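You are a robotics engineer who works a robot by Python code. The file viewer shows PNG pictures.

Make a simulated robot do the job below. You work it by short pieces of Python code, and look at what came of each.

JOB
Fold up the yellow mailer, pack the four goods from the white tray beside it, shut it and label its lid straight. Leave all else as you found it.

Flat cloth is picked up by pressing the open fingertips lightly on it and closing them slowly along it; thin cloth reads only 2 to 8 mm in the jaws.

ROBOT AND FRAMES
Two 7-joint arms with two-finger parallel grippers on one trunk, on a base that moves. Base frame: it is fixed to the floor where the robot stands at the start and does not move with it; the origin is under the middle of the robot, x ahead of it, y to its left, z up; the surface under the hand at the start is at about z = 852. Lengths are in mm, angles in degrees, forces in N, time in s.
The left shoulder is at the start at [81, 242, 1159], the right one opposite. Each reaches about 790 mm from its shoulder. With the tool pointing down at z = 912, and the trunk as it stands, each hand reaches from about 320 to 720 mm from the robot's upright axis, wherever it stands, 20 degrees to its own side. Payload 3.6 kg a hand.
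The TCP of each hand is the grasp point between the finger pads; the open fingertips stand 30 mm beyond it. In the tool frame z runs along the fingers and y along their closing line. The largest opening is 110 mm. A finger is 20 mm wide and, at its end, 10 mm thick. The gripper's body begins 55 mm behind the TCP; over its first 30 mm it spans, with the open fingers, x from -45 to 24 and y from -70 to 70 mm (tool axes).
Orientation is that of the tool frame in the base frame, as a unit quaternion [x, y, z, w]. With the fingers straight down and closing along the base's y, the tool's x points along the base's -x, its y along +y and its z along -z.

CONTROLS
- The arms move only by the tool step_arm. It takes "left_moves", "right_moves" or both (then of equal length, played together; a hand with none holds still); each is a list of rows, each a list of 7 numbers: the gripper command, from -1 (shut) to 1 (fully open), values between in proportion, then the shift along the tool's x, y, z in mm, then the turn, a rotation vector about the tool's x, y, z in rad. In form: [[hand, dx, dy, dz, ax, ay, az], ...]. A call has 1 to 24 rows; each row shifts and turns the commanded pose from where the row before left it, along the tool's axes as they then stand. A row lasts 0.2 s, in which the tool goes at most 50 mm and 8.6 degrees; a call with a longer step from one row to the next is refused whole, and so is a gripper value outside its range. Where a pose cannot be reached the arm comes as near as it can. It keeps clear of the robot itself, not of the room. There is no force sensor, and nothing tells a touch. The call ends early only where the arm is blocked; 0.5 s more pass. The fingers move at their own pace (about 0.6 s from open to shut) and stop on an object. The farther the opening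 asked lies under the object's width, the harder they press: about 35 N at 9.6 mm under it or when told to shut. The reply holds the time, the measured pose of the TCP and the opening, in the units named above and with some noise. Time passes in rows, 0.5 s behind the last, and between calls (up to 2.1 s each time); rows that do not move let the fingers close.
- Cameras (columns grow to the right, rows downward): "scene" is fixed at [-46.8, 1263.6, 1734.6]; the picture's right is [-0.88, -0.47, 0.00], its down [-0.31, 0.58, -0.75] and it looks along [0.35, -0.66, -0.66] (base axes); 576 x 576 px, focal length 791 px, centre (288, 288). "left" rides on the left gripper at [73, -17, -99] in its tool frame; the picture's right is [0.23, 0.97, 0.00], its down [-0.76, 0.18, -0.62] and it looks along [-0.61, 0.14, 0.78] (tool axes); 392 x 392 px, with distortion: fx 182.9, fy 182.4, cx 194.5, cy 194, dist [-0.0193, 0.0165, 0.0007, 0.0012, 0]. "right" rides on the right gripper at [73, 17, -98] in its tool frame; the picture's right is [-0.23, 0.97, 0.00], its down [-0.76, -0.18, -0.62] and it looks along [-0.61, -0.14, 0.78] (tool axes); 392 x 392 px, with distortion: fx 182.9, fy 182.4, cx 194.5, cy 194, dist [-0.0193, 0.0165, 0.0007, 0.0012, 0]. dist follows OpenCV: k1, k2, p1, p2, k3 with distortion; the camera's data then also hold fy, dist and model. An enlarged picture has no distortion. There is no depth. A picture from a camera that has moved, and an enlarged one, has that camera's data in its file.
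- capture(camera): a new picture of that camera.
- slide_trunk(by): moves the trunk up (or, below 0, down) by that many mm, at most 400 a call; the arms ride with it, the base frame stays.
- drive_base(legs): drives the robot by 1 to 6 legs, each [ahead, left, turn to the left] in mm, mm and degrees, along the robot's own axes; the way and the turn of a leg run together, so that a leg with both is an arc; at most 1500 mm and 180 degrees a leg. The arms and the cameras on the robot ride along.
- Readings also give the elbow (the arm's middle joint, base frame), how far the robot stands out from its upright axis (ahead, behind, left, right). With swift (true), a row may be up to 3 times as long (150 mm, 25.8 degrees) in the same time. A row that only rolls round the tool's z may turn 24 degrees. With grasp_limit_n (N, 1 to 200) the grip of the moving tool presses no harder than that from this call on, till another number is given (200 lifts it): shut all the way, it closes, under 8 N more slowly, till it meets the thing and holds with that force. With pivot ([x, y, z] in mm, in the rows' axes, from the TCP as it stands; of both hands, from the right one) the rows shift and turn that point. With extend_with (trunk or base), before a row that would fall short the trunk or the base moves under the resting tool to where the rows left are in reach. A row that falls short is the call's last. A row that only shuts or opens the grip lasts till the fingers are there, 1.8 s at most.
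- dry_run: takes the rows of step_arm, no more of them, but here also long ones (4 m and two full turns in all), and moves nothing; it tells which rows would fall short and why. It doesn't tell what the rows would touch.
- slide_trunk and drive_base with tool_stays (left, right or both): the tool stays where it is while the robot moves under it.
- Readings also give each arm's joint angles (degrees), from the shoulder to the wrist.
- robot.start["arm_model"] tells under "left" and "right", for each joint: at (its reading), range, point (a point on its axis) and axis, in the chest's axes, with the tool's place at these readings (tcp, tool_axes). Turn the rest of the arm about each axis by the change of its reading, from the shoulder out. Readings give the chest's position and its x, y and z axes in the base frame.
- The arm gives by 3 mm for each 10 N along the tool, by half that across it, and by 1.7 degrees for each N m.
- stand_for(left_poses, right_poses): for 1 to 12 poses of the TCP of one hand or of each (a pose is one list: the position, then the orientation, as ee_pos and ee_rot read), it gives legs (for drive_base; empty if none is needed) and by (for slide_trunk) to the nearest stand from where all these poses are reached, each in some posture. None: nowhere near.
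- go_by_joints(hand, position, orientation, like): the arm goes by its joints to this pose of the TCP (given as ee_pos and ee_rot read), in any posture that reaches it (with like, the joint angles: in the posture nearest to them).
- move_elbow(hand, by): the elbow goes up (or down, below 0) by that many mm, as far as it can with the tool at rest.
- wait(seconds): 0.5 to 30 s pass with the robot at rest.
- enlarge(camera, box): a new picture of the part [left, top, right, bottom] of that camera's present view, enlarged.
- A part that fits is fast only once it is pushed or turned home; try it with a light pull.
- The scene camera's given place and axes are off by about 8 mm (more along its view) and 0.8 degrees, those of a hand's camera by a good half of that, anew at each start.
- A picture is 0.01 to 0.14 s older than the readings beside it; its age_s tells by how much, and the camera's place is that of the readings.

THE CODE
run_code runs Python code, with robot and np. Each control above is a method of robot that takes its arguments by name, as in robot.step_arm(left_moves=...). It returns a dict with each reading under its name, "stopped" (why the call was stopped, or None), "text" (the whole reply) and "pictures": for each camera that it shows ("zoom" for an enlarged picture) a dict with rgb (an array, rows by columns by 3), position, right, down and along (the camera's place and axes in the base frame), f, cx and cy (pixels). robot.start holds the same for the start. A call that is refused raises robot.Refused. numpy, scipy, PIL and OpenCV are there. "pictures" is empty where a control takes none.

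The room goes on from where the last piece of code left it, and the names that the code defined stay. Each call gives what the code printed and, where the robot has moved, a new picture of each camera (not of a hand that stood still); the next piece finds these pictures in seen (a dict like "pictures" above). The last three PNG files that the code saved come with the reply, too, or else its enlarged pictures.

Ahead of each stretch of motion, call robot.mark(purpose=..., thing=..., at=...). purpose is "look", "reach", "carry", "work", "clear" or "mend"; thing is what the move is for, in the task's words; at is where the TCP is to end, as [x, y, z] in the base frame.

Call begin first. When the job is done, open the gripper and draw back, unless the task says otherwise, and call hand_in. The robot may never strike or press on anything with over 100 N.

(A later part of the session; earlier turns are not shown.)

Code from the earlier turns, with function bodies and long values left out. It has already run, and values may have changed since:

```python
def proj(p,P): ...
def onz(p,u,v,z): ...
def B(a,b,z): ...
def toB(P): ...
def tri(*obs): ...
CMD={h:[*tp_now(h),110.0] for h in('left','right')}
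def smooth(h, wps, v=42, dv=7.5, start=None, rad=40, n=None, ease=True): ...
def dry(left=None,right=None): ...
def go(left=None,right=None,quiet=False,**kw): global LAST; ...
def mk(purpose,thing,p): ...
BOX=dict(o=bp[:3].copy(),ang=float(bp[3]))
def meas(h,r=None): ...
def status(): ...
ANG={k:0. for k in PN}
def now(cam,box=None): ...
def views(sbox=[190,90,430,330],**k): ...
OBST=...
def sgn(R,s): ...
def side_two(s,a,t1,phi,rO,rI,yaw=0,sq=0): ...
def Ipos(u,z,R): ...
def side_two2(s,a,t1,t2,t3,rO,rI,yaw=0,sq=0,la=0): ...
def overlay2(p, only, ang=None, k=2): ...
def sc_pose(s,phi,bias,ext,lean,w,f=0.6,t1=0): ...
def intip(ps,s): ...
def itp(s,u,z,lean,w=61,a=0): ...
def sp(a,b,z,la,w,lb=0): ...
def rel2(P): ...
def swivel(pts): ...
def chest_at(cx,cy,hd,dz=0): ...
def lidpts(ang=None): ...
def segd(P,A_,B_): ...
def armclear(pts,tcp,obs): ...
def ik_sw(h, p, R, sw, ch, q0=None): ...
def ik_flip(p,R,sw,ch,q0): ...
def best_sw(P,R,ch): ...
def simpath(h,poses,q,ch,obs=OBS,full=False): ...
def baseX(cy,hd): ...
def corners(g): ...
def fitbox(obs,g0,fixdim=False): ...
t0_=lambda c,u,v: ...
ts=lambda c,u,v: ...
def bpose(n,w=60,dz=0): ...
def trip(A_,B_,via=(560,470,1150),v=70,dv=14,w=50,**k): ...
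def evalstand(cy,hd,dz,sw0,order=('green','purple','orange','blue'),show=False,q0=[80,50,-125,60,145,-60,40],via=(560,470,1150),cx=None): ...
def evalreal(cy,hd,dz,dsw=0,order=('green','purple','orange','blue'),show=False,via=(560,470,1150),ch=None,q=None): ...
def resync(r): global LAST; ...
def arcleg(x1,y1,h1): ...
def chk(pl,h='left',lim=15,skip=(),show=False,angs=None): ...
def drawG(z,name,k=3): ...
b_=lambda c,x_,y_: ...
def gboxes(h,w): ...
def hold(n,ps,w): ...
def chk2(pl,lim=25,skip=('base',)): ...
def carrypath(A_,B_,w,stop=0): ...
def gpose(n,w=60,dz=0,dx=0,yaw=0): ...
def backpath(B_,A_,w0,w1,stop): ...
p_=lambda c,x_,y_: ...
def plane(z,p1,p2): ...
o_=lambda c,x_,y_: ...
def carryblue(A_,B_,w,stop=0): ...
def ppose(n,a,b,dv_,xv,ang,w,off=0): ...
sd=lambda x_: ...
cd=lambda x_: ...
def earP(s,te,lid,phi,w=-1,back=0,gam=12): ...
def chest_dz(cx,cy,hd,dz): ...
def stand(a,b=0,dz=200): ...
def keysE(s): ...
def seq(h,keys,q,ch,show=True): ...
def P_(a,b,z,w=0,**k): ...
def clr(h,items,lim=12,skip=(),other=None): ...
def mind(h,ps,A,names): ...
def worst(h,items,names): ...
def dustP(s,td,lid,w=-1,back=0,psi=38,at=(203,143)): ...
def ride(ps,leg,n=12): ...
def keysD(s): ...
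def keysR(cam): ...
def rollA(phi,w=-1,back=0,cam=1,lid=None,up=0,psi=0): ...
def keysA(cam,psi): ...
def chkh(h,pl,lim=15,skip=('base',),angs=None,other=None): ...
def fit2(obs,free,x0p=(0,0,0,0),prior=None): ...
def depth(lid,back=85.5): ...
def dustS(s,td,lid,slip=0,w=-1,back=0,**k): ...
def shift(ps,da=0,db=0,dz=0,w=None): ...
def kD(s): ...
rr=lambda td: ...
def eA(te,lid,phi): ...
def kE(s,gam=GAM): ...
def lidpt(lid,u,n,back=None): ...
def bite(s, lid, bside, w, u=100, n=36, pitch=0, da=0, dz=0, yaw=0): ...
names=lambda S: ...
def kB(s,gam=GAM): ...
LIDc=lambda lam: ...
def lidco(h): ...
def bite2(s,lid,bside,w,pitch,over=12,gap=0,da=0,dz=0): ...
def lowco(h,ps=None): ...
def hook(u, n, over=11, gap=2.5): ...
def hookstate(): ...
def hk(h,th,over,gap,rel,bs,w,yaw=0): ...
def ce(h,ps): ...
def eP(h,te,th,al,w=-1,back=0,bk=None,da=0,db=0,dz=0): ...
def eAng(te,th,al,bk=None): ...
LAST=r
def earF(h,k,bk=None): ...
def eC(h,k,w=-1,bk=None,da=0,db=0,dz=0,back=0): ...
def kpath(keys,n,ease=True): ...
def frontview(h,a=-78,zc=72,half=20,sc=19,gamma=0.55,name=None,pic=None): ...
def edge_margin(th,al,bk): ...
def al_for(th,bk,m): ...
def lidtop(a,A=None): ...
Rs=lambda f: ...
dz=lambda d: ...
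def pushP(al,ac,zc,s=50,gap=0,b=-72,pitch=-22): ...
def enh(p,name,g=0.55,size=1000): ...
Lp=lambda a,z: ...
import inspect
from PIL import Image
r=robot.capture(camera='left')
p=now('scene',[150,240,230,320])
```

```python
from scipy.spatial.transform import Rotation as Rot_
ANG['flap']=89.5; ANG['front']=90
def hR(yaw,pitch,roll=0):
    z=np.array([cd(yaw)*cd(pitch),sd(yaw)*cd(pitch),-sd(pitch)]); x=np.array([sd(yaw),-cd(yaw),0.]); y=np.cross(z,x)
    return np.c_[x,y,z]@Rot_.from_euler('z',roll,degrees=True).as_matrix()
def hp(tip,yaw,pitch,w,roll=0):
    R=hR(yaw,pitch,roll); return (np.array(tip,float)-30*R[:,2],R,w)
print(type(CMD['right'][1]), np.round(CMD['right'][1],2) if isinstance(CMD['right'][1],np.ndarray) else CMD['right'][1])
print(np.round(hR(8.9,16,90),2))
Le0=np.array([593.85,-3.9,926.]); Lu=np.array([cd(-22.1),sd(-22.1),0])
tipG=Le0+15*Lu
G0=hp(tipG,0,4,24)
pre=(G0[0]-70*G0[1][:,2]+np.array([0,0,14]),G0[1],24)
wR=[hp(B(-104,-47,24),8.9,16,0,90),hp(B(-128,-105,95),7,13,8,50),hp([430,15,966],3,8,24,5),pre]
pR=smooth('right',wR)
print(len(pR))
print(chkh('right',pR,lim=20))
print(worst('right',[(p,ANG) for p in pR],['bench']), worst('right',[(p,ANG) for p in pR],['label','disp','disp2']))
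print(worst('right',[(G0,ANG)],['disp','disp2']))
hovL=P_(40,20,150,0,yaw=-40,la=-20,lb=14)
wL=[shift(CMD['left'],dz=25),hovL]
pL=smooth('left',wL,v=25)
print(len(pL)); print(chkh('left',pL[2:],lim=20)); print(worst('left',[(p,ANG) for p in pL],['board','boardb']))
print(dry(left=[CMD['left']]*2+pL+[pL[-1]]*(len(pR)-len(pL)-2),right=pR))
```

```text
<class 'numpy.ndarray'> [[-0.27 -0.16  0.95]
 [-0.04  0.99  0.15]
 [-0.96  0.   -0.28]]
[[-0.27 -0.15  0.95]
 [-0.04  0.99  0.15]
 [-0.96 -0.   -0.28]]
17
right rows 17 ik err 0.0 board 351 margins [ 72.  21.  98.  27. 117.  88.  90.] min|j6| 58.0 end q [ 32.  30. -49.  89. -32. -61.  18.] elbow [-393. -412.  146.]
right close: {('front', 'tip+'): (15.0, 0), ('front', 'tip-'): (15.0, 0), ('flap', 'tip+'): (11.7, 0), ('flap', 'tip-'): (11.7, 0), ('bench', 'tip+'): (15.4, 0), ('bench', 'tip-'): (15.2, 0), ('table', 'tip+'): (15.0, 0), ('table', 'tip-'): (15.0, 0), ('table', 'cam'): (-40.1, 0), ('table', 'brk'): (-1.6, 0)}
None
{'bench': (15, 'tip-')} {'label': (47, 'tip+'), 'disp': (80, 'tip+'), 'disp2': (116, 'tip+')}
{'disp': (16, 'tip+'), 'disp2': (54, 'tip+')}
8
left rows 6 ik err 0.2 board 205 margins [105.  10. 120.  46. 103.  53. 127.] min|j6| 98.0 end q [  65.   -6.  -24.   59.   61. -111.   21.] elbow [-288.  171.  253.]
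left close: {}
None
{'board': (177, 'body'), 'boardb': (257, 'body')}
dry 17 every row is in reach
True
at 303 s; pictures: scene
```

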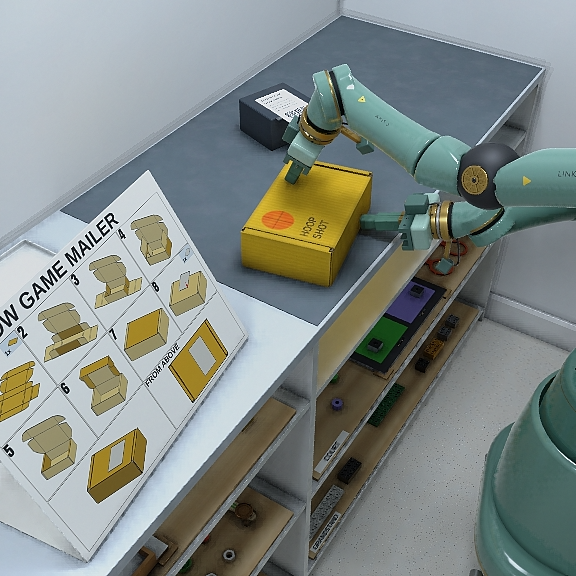

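```python
def place_pose(Rg,tipg,Lc,Lang,centre_ab,pitch,hfar):
    # rigid label held as grasped; returns hand pose with label along +a, far edge hfar above lid, pitched down
    Rl0=Rot_.from_euler('z',Lang,degrees=True).as_matrix()
    Rrel=Rl0.T@Rg; trel=Rl0.T@(tipg-(Lc+57.5*Rl0[:,0]))   # relative to the far edge centre
    Rl=Rot_.from_euler('ZY',[BOX['ang'],pitch],degrees=True).as_matrix()
    far=B(centre_ab[0]+57.5,centre_ab[1],72.4+hfar)
    R=Rl@Rrel; tip=far+Rl@trel
    return (tip-30*R[:,2],R,0)
print(BOX)
Lc0=Le0+57.5*Lu
PL=place_pose(G0[1],tipG,Lc0,-22.1,(-0.7,-19.7),8,0)
print(toB(PL[0]+30*PL[1][:,2]))
lift=(G0[0]+np.array([-25,10,30]),G0[1],0)
PLh=place_pose(G0[1],tipG,Lc0,-22.1,(-0.7,-19.7),8,20)
mid=hp([500,70,985],14,9,0)
allR=pR+smooth('right',[G0],start=pre,v=20)+smooth('right',[lift,mid,PLh,PL],start=G0)
chkh('right',allR[16:],lim=25)
print([len(allR)])
pressL=P_(45,-20,72.4,0,yaw=-40,la=-20,lb=14)
chkh('right',[PL],lim=40,other=[pressL])
chkh('left',[pressL],lim=30)
```

```text
{'o': array([452.81, 243.96, 855.3 ]), 'ang': np.float64(8.918314457402879)}
[-42.23 -19.7   86.32]
right rows 17 ik err 0.2 board 351 margins [ 99.  43.  83.  41. 124. 103. 146.] min|j6| 50.0 end q [ 36.  20. -64.  98. -20. -53.   0.] elbow [-376. -359.  135.]
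right close: {('table', 'body'): (9.6, 6), ('label', 'tip+'): (-1.5, 7), ('label', 'tip-'): (8.4, 7), ('label', 'shank+'): (10.1, 7), ('label', 'shank-'): (13.5, 6), ('disp', 'tip+'): (15.7, 6), ('disp', 'tip-'): (19.9, 6), ('flap', 'body'): (16.8, 12), ('outerR', 'body'): (17.5, 12), ('stripR', 'body'): (21.7, 12), ('cherryR', 'body'): (17.1, 12), ('front', 'body'): (20.8, 12), ('lid', 'body'): (22.5, 12), ('fearR', 'body'): (20.8, 12), ('innerR', 'body'): (24.8, 12), ('OTHER', 'shank-'): (10.8, 14), ('OTHER', 'clamp-'): (8.1, 14), ('OTHER', 'body'): (-2.4, 15), ('lid', 'tip+'): (4.2, 16), ('lid', 'shank+'): (3.6, 16), ('front', 'shank+'): (7.7, 16), ('flap', 'shank+'): (6.5, 16), ('front', 'tip+'): (13.7, 16), ('lid', 'tip-'): (13.6, 16), ('flap', 'tip+'): (14.0, 16), ('lid', 'shank-'): (18.0, 16), ('front', 'tip-'): (23.2, 16), ('front', 'shank-'): (22.7, 16), ('flap', 'tip-'): (22.9, 16), ('flap', 'shank-'): (21.5, 16)}
[33]
right rows 1 ik err 0.0 board 351 margins [105.  45.  79.  46. 145. 109. 168.] min|j6| 55.0 end q [ 39.  22. -68.  98. -19. -55.   4.] elbow [-366. -363.  143.]
right close: {('front', 'tip+'): (13.7, 0), ('front', 'shank+'): (7.7, 0), ('front', 'clamp+'): (29.4, 0), ('front', 'tip-'): (23.2, 0), ('front', 'shank-'): (22.7, 0), ('front', 'clamp-'): (36.0, 0), ('front', 'body'): (39.0, 0), ('lid', 'tip+'): (4.2, 0), ('lid', 'shank+'): (3.6, 0), ('lid', 'clamp+'): (26.0, 0), ('lid', 'tip-'): (13.6, 0), ('lid', 'shank-'): (18.0, 0), ('lid', 'clamp-'): (32.8, 0), ('lid', 'body'): (35.8, 0), ('flap', 'tip+'): (14.0, 0), ('flap', 'shank+'): (6.5, 0), ('flap', 'clamp+'): (26.0, 0), ('flap', 'tip-'): (22.9, 0), ('flap', 'shank-'): (21.5, 0), ('flap', 'clamp-'): (32.7, 0), ('flap', 'body'): (35.8, 0), ('bench', 'body'): (36.6, 0), ('table', 'body'): (36.2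, 0)}
left rows 1 ik err 0.0 board 224 margins [106.  14. 116.  43. 111.  73. 159.] min|j6| 91.0 end q [ 64.  -9. -31.  45.  53. -91.  13.] elbow [-294.  148.  249.]
left close: {('back', 'tip+'): (17.5, 0), ('back', 'tip-'): (23.6, 0), ('lid', 'tip+'): (-3.2, 0), ('lid', 'shank+'): (15.9, 0), ('lid', 'tip-'): (-3.4, 0), ('lid', 'shank-'): (15.5, 0)}
at 303 s; pictures: none, as the robot has not moved
```

```python
pR=smooth('right',wR[:2],v=30)
pL=[CMD['left']]+smooth('left',wL,v=25)
n=max(len(pR),len(pL)); print(len(pR),len(pL))
pR=smooth('right',wR[:2],v=30,n=n); pL=pL+[pL[-1]]*(n-len(pL))
print([np.round(toB(p[0]+30*p[1][:,2])).tolist() for p in pR])
print(worst('right',[(p,ANG) for p in pR[2:]],['bench']))
mk('clear','yellow mailer',pR[-1][0])
r=go(left=pL,right=pR)
status()
views([230,140,410,320])
```

```text
8 9
[[-90.0, -46.0, 19.0], [-100.0, -53.0, 29.0], [-109.0, -60.0, 40.0], [-113.0, -69.0, 51.0], [-117.0, -78.0, 62.0], [-121.0, -87.0, 73.0], [-124.0, -96.0, 84.0], [-127.0, -102.0, 92.0], [-128.0, -105.0, 95.0]]
{'bench': (31, 'tip+')}
left tip(box) [ 37.98  20.38 150.01] err(box) [-1.99  0.45  0.  ] rot [-0.13  0.04 -0.07] w 0.0 q [64.4, -5.9, -23.6, 60.2, 60.9, -112.5, 21.3] elbow [139.9, 366.7, 1104.9]
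right tip(box) [-130.59 -104.61   93.5 ] err(box) [-2.58  0.38 -1.46] rot [ 0.11  0.08 -0.  ] w 7.9 q [6.9, 11.5, -47.6, 117.0, -34.0, -75.2, 42.1] elbow [-4.0, -154.2, 932.3]
left tip(box) [ 37.98  20.38 150.01] err(box) [-1.99  0.45  0.  ] rot [-0.13  0.04 -0.07] w 0.0 q [64.4, -5.9, -23.6, 60.2, 60.9, -112.5, 21.3] elbow [139.9, 366.7, 1104.9]
right tip(box) [-130.59 -104.61   93.5 ] err(box) [-2.58  0.38 -1.46] rot [ 0.11  0.08 -0.  ] w 7.9 q [6.9, 11.5, -47.6, 117.0, -34.0, -75.2, 42.1] elbow [-4.0, -154.2, 932.3]
at 305 s; pictures: scene, right, left, a.png, b.png, c.png
```

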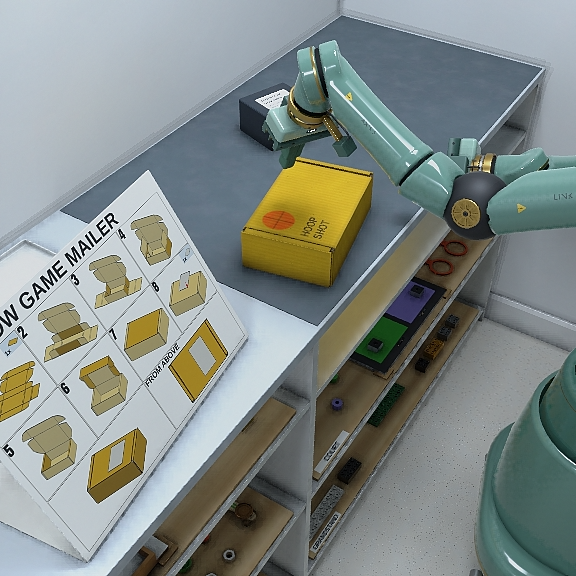

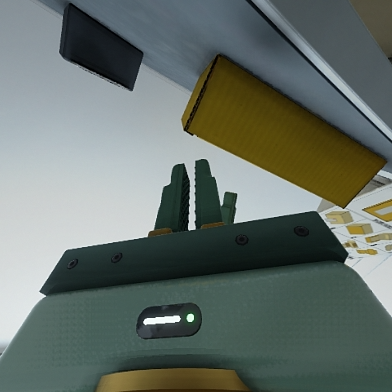

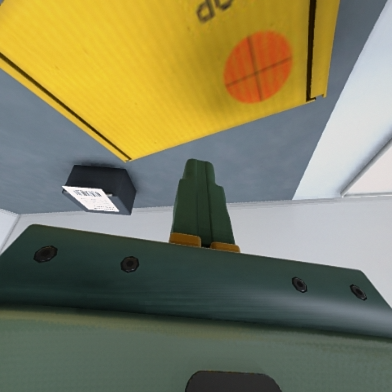

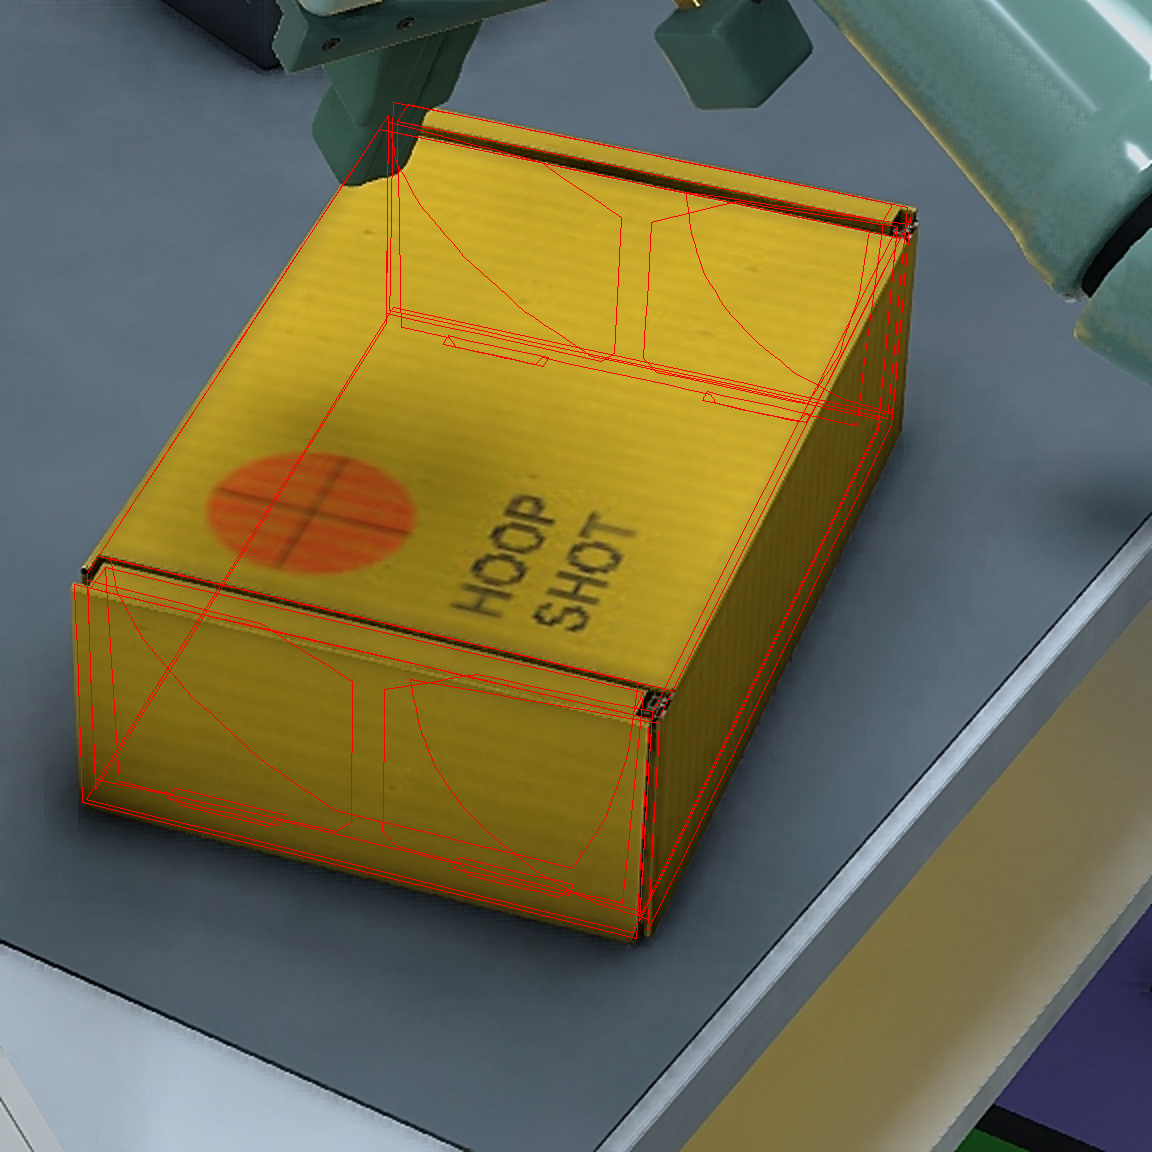

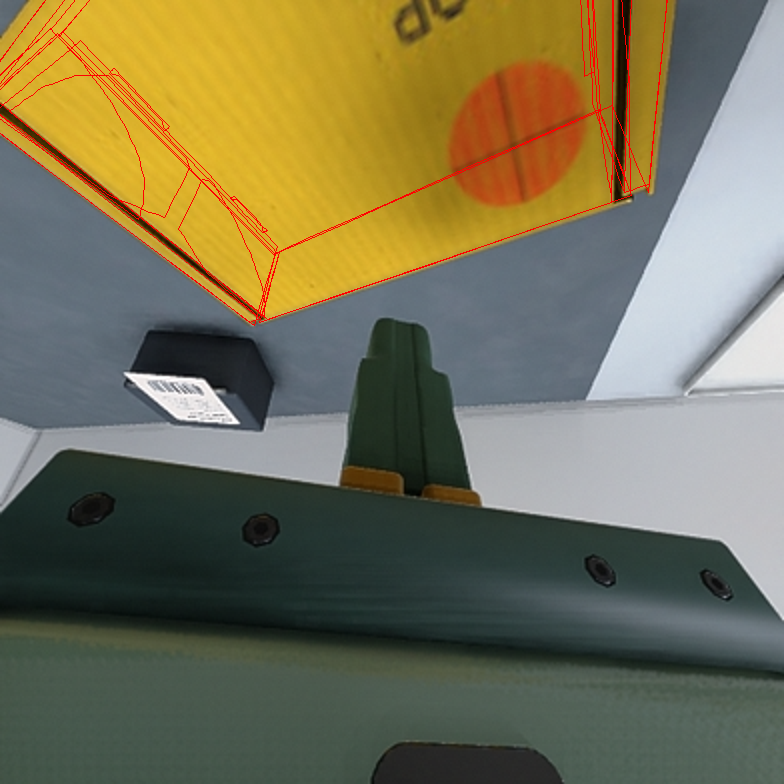

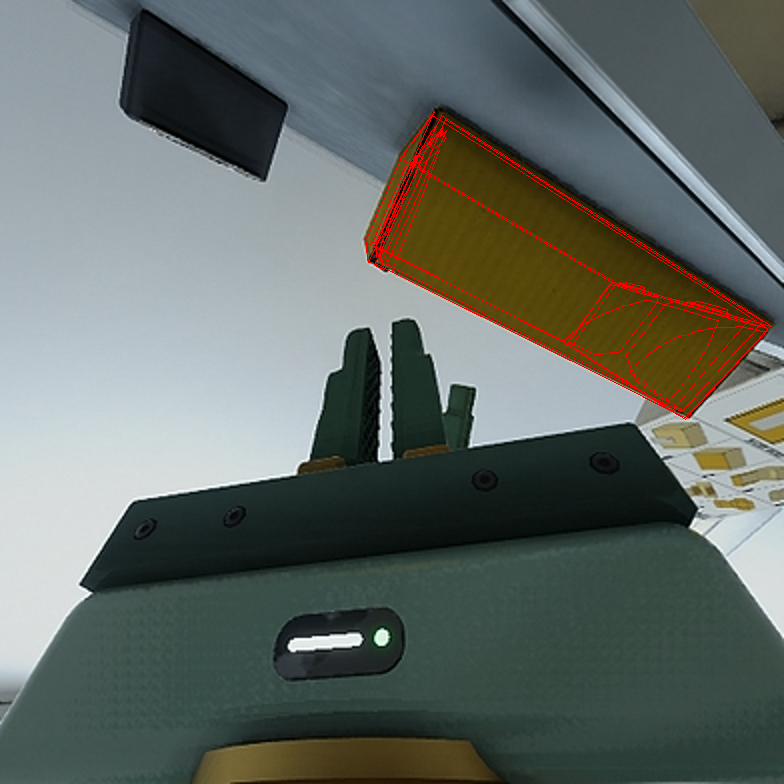

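```python
zl=now('left',[50,150,150,250]); enh(zl,'a.png',g=0.9)
zr=now('right',[50,0,150,100]); enh(zr,'b.png',g=0.6)
zs=now('scene',[300,225,370,295]); enh(zs,'c.png',g=0.6)
Lv=np.array([-Lu[1],Lu[0],0])
LC=[Le0-38*Lv,Le0+38*Lv,Le0+38*Lv+115*Lu,Le0-38*Lv+115*Lu]
for z in (zl,zr):
    print(z['rgb'].shape,[np.round(np.array(proj(z,c))*1000/z['rgb'].shape[0],1).tolist() for c in LC])
```

```text
(392, 392, 3) [[[123.8, 358.2]], [[518.9, 390.0]], [[699.9, 611.0]], [[394.6, 587.2]]]
(392, 392, 3) [[[313.4, 684.2]], [[776.1, 906.8]], [[631.6, 808.6]], [[241.8, 617.0]]]
at 305 s; pictures: a.png, b.png, c.png
```

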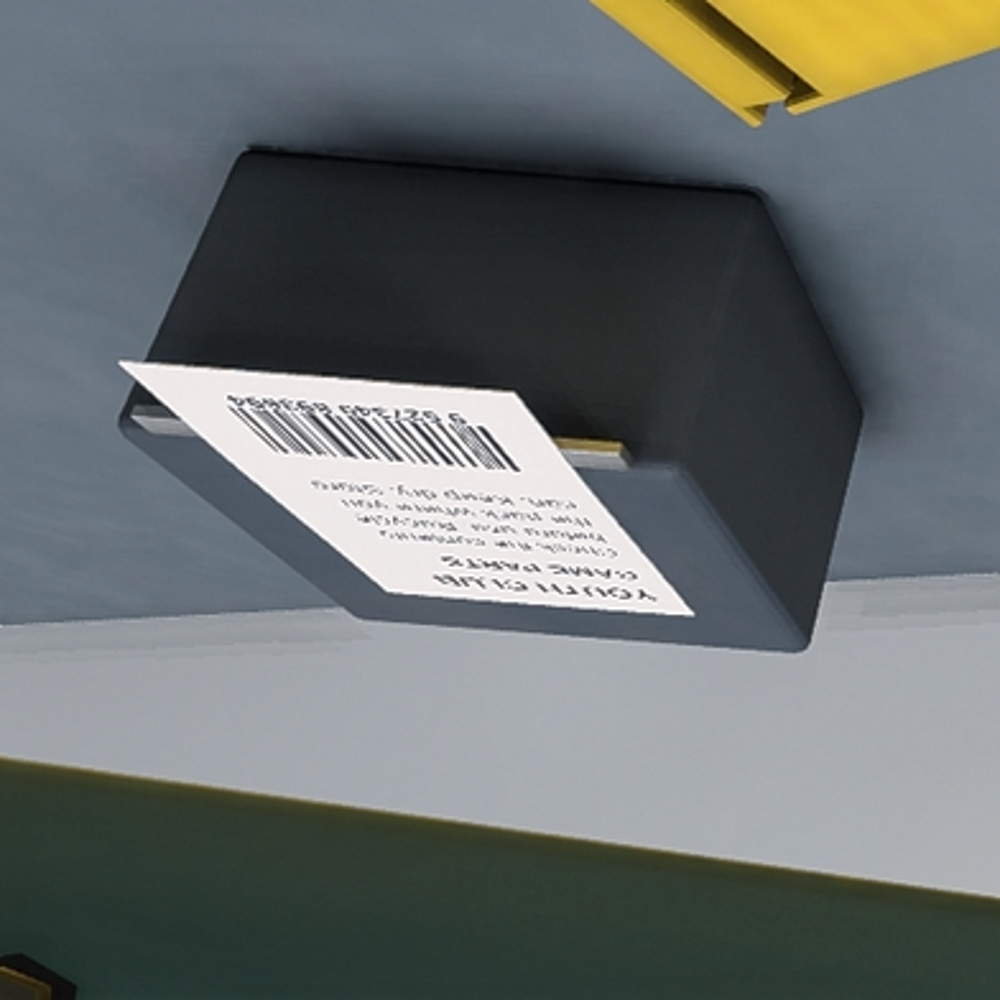

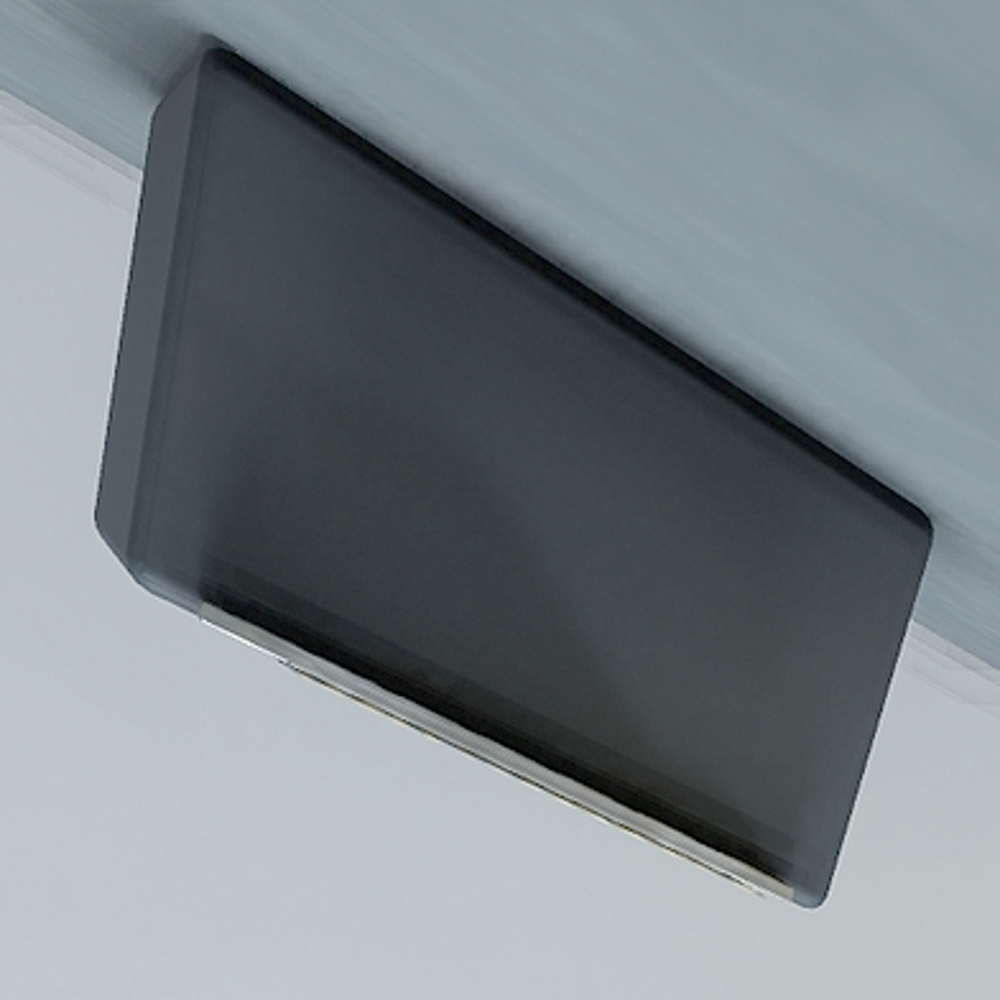

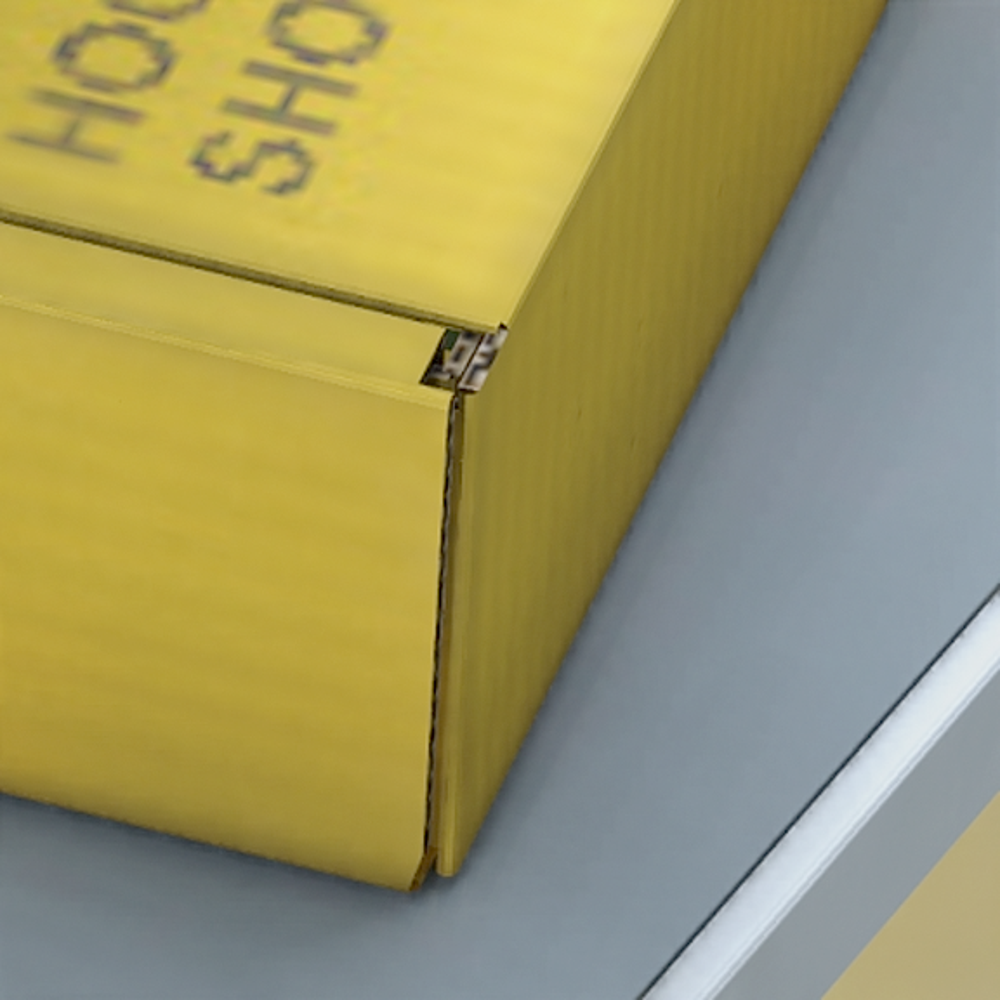

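```python
k=392/1000
print(tri((zl,118*k,361*k),(zr,283*k,663*k)), tri((zl,516*k,392*k),(zr,763*k,897*k)))
pre=(G0[0]-45*G0[1][:,2]+np.array([0,0,8]),G0[1],24)
pR=smooth('right',[hp([430,25,962],3,8,24,8),pre])
print(len(pR)); chkh('right',pR,lim=22,other=[CMD['left']]*len(pR))
ok=dry(right=pR)
if ok:
    mk('reach','label',pre[0])
    r=go(right=pR); status()
    zl2=now('left',[40,130,160,250]); enh(zl2,'a.png',g=0.9)
    zr2=now('right',[110,40,270,200]); enh(zr2,'b.png',g=0.6)
    for z in (zl2,zr2):
        print([np.round(np.array(proj(z,c))*1000/z['rgb'].shape[0],1).tolist() for c in LC])
```

```text
(array([581.52, -44.05, 925.07]), [0.2, 0.2]) (array([609.73,  28.68, 925.41]), [0.2, 0.2])
11
right rows 11 ik err 0.0 board 431 margins [ 75.  36.  96.  27. 130.  88. 133.] min|j6| 58.0 end q [ 36.  28. -51.  82. -34. -58.  20.] elbow [-376. -404.  150.]
right close: {('table', 'body'): (20.7, 10)}
dry 11 every row is in reach
left tip(box) [ 38.11  20.32 149.63] err(box) [-1.84  0.38 -0.36] rot [-0.11  0.11 -0.03] w 0.0 q [64.4, -5.9, -23.6, 60.2, 60.8, -112.5, 21.4] elbow [141.3, 366.3, 1104.4]
right tip(box) [  68.01 -269.56   81.59] err(box) [-1.43 -2.16 -0.36] rot [ 0.12 -0.24  0.17] w 24.1 q [35.9, 28.9, -50.8, 82.0, -34.2, -57.3, 20.7] elbow [144.0, -215.4, 1006.8]
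left tip(box) [ 38.11  20.32 149.63] err(box) [-1.84  0.38 -0.36] rot [-0.11  0.11 -0.03] w 0.0 q [64.4, -5.9, -23.6, 60.2, 60.8, -112.5, 21.4] elbow [141.3, 366.3, 1104.4]
right tip(box) [  68.01 -269.56   81.59] err(box) [-1.43 -2.16 -0.36] rot [ 0.12 -0.24  0.17] w 24.1 q [35.9, 28.9, -50.8, 82.0, -34.2, -57.3, 20.7] elbow [144.0, -215.4, 1006.8]
[[[183.1, 465.2]], [[513.6, 492.1]], [[664.8, 676.8]], [[409.5, 656.6]]]
[[[538.4, 569.6]], [[609.8, 871.6]], [[524.1, 493.0]], [[445.9, 157.2]]]
at 308 s; pictures: scene, right, a.png, b.png
```

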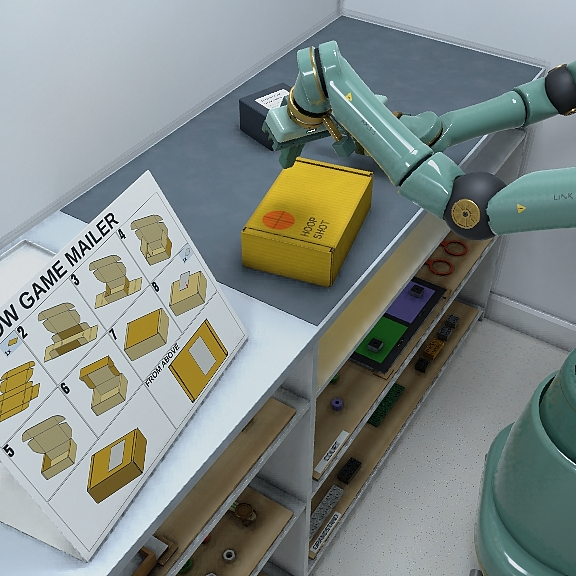

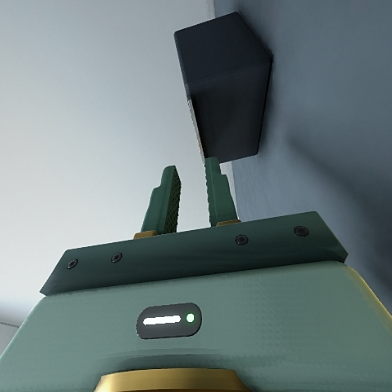

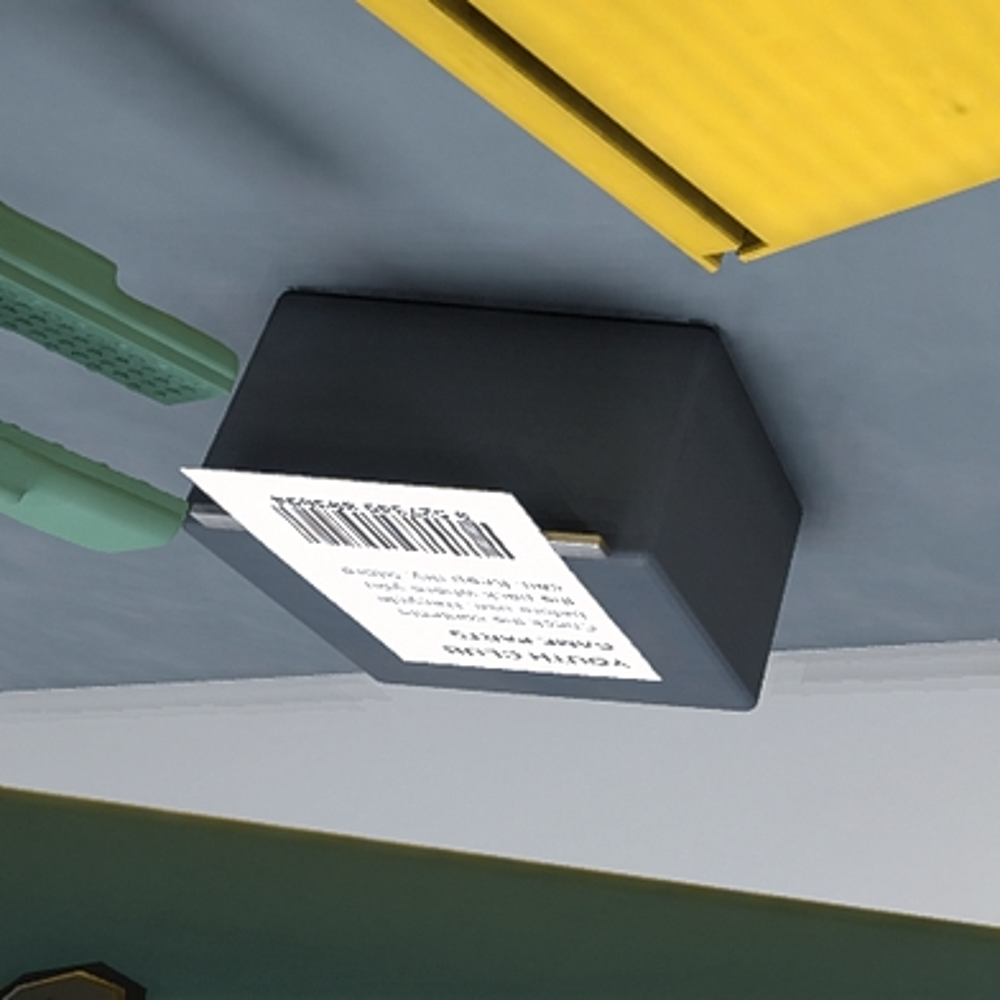

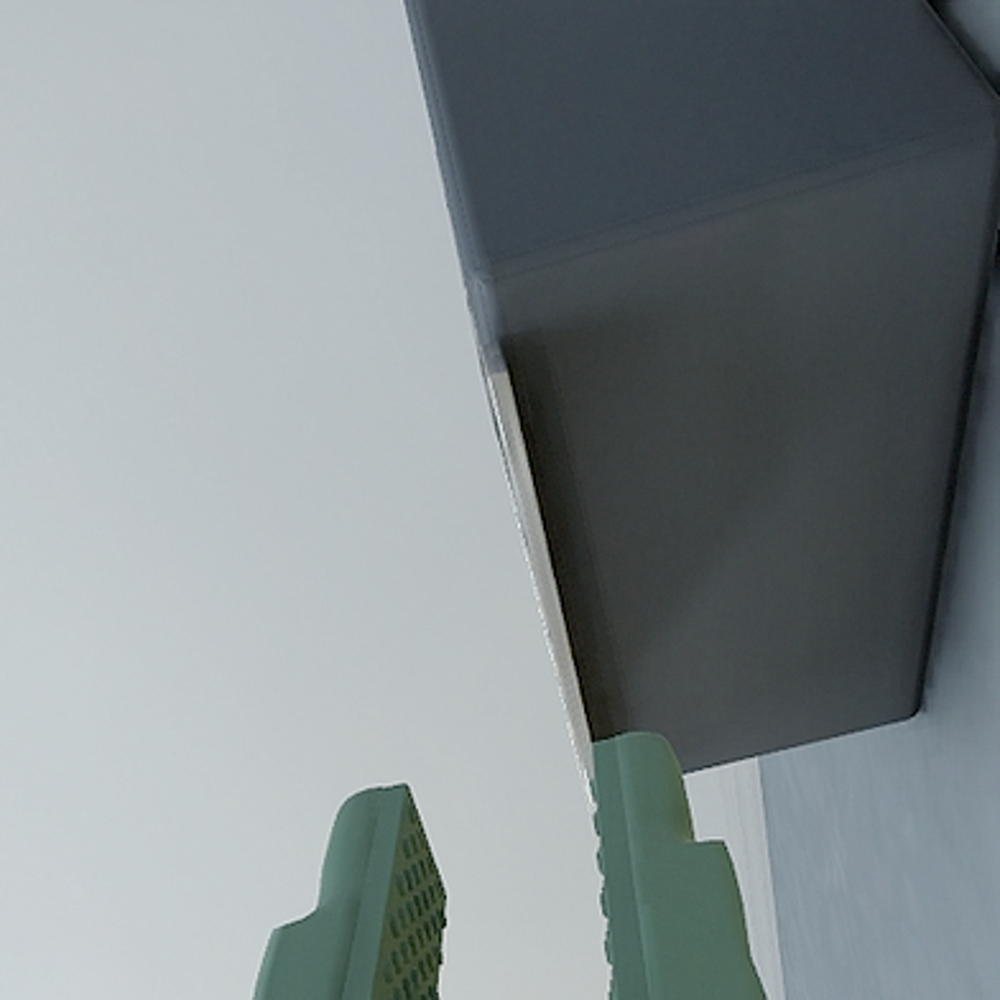

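```python
def oz(p,u,v,z): return np.array(onz(p,u*k,v*k,z))
for z0 in (925.5,926.5):
    c=[oz(zl2,*q,z0) for q in [(180,467),(511,492),(662,681),(406,661)]]
    print(np.round(c,1)); 
    d=(c[2]-c[1]+c[3]-c[0])/2; print('len',np.linalg.norm(d),'ang',np.degrees(np.arctan2(d[1],d[0])),'w',np.linalg.norm(c[1]-c[0]),np.linalg.norm(c[2]-c[3]))
    e=(c[0]+c[1])/2; u_=d/np.linalg.norm(d)
    for q in [(600,545),(552,541),(610,557),(192,512)]:
        print('bar',np.round((oz(zl2,*q,z0-0.5)-e)@u_,1))
print(zr2['position'])
# right finger tips as the left camera sees them
m=meas('right'); print(m[0])
Rm=m[1]; 
for sy in (1,-1):
    for sx in (1,-1):
        P=m[0]+Rm@np.array([10*sx,12*sy,30]); print(sx,sy,np.round(np.array(proj(zl2,P))/k,0), np.round(np.array(proj(zr2,P))/k,0))
```

```text
[[580.7 -41.8 925.5]
 [608.7  29.8 925.5]
 [718.6 -16.3 925.5]
 [689.7 -87.8 925.5]]
len 118.73321212746222 ang -22.805861102703872 w 76.94945052930711 77.07666783200507
bar 25.2
bar 25.3
bar 31.9
bar 26.4
[[579.4 -39.7 926.5]
 [607.2  31.6 926.5]
 [716.4 -14.3 926.5]
 [687.8 -85.3 926.5]]
len 117.99171151875991 ang -22.805861102703847 w 76.46889362880364 76.59531644691137
bar 25.1
bar 25.1
bar 31.7
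bar 26.3
[424.03 -92.42 925.03]
[531.85 -11.9  938.87]
1 1 [[163. 410.]] [[586. 740.]]
-1 1 [[230. 399.]] [[614. 863.]]
1 -1 [[124. 510.]] [[413. 777.]]
-1 -1 [[192. 500.]] [[453. 894.]]
at 308 s; pictures: none, as the robot has not moved
```

```python
Le0=np.array([594.0,-5.0,926.2]); Lang0=-22.8; Lu=np.array([cd(Lang0),sd(Lang0),0]); Lv=np.array([-Lu[1],Lu[0],0])
tipG=Le0+16*Lu
Rg=Rot_.from_rotvec(np.radians(3)*Lv).as_matrix()@hR(0,0)
eR=np.array([1.1,2.3,0.4])
G1=(tipG-30*Rg[:,2]+eR,Rg,20)
pR=smooth('right',[(G1[0]-24*Rg[:,2]+np.array([0,0,1.]),Rg,22),G1],v=14,rad=12)
pR+= [(G1[0],Rg,0)]
chkh('right',pR,lim=12,other=[CMD['left']]*len(pR))
print([np.round(p[0]+30*p[1][:,2],1).tolist() for p in pR])
if dry(right=pR):
    mk('reach','label',G1[0])
    r=go(right=pR); status(); print(meas('right')[0]+30*meas('right')[1][:,2], tipG)
    zl3=now('left',[40,130,160,250]); enh(zl3,'a.png',g=0.9)
    zr3=now('right',[110,40,270,200]); enh(zr3,'b.png',g=0.6)
```

```text
right rows 6 ik err 0.1 board 477 margins [103.  46.  94.  63. 122. 108. 143.] min|j6| 50.0 end q [ 43.  23. -53.  65. -42. -50.  29.] elbow [-344. -376.  162.]
right close: {('label', 'tip+'): (-1.4, 5), ('table', 'body'): (7.8, 4), ('label', 'tip-'): (0.4, 5), ('label', 'shank+'): (0.7, 5), ('label', 'shank-'): (1.5, 5)}
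[[570.4, -9.3, 934.4], [583.2, -9.0, 930.3], [596.4, -8.9, 927.9], [605.8, -8.9, 927.0], [609.8, -8.9, 926.6], [609.8, -8.9, 926.6]]
dry 6 every row is in reach
left tip(box) [ 37.76  20.24 149.75] err(box) [-2.19  0.3  -0.25] rot [-0.11  0.1  -0.04] w 0.0 q [64.4, -5.9, -23.7, 60.2, 60.8, -112.5, 21.3] elbow [141.3, 366.3, 1104.4]
right tip(box) [ 114.73 -274.39   72.51] err(box) [-1.23 -0.31  1.09] rot [-0.05 -0.23  0.13] w 0.2 q [42.5, 23.5, -52.0, 65.5, -43.0, -49.6, 28.5] elbow [166.4, -181.0, 1016.9]
left tip(box) [ 37.76  20.24 149.75] err(box) [-2.19  0.3  -0.25] rot [-0.11  0.1  -0.04] w 0.0 q [64.4, -5.9, -23.7, 60.2, 60.8, -112.5, 21.3] elbow [141.3, 366.3, 1104.4]
right tip(box) [ 114.73 -274.39   72.51] err(box) [-1.23 -0.31  1.09] rot [-0.05 -0.23  0.13] w 0.2 q [42.5, 23.5, -52.0, 65.5, -43.0, -49.6, 28.5] elbow [166.4, -181.0, 1016.9]
[608.69  -9.33 927.81] [608.75 -11.2  926.2 ]
at 310 s; pictures: scene, right, a.png, b.png
```

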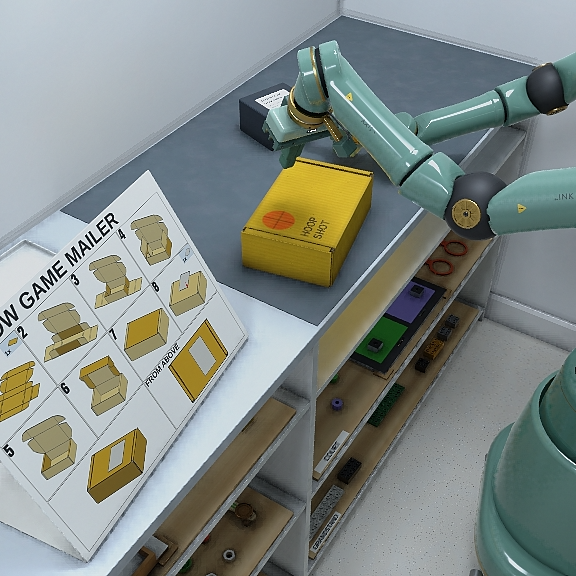

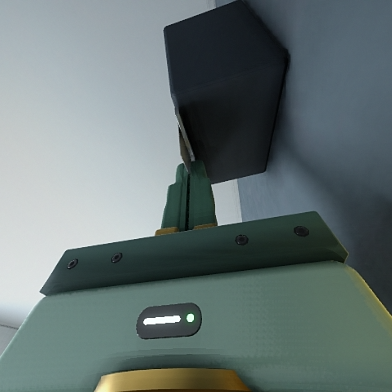

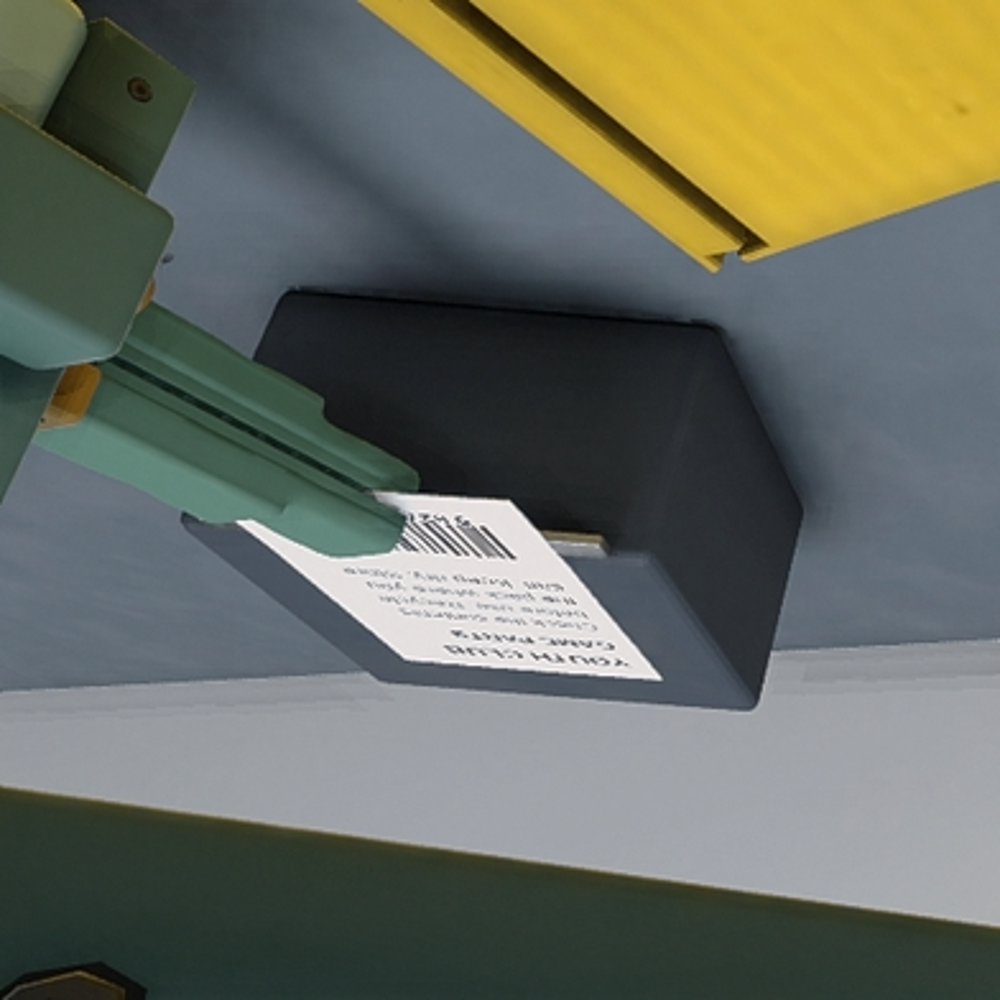

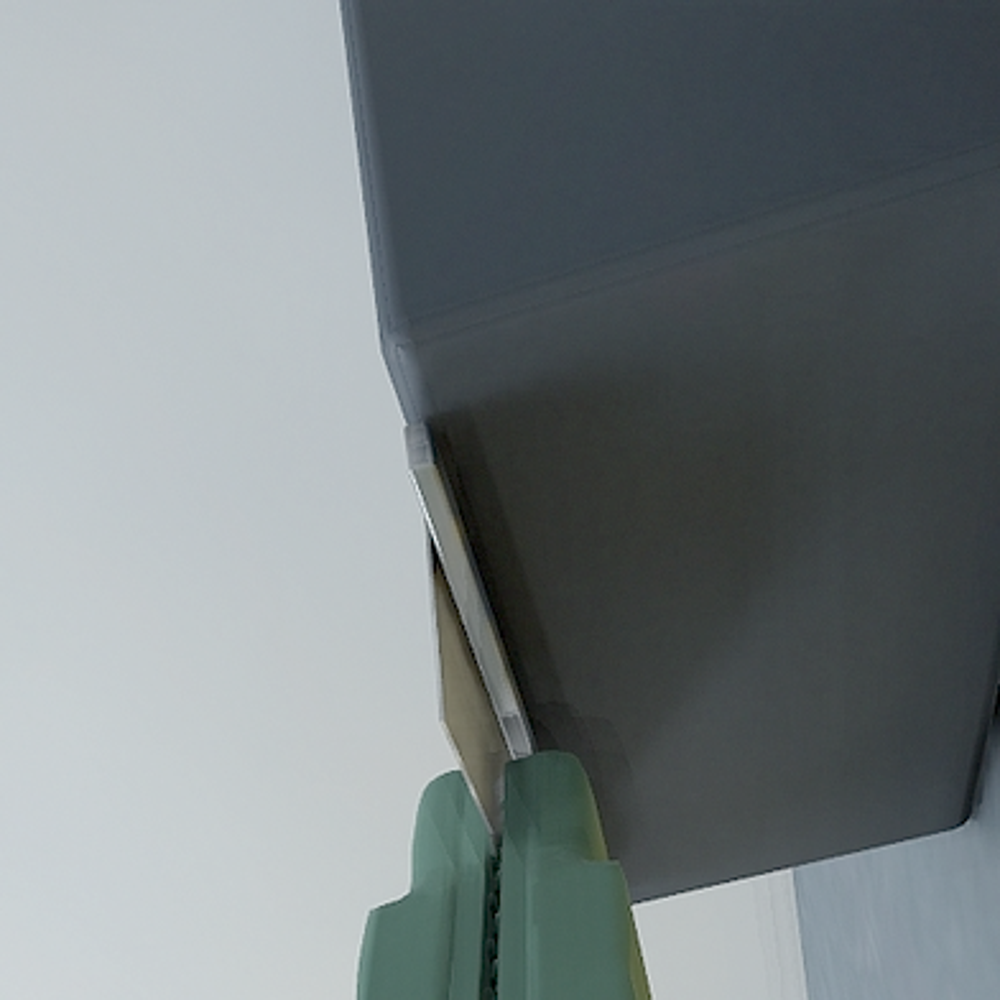

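```python
mG=meas('right')
c0=CMD['right']
w1=(c0[0]-8*Lu+np.array([0,0,9.]),c0[1],0); w2=(c0[0]-24*Lu+np.array([0,0,40.]),c0[1],0)
pR=smooth('right',[w1,w2],v=11,rad=8)
print(len(pR))
if dry(right=pR):
    mk('carry','label',w2[0])
    r=go(right=pR)
    zl4=now('left',[10,130,160,280]); enh(zl4,'a.png',g=0.9)
    zr4=now('right',[110,20,290,200]); enh(zr4,'b.png',g=0.6)
```

```text
6
dry 6 every row is in reach
left tip(box) [ 38.77  20.99 149.82] err(box) [-1.16  1.05 -0.17] rot [-0.12  0.13 -0.04] w 0.0 q [64.3, -5.9, -23.7, 60.0, 60.7, -112.3, 21.2] elbow [141.9, 368.7, 1104.3]
right tip(box) [  94.45 -260.97  110.14] err(box) [-1.08  0.49 -1.06] rot [0.08 0.17 0.13] w 0.1 q [40.5, 26.9, -50.6, 79.2, -31.7, -56.2, 18.5] elbow [159.9, -199.8, 1018.2]
at 311 s; pictures: scene, right, a.png, b.png
```

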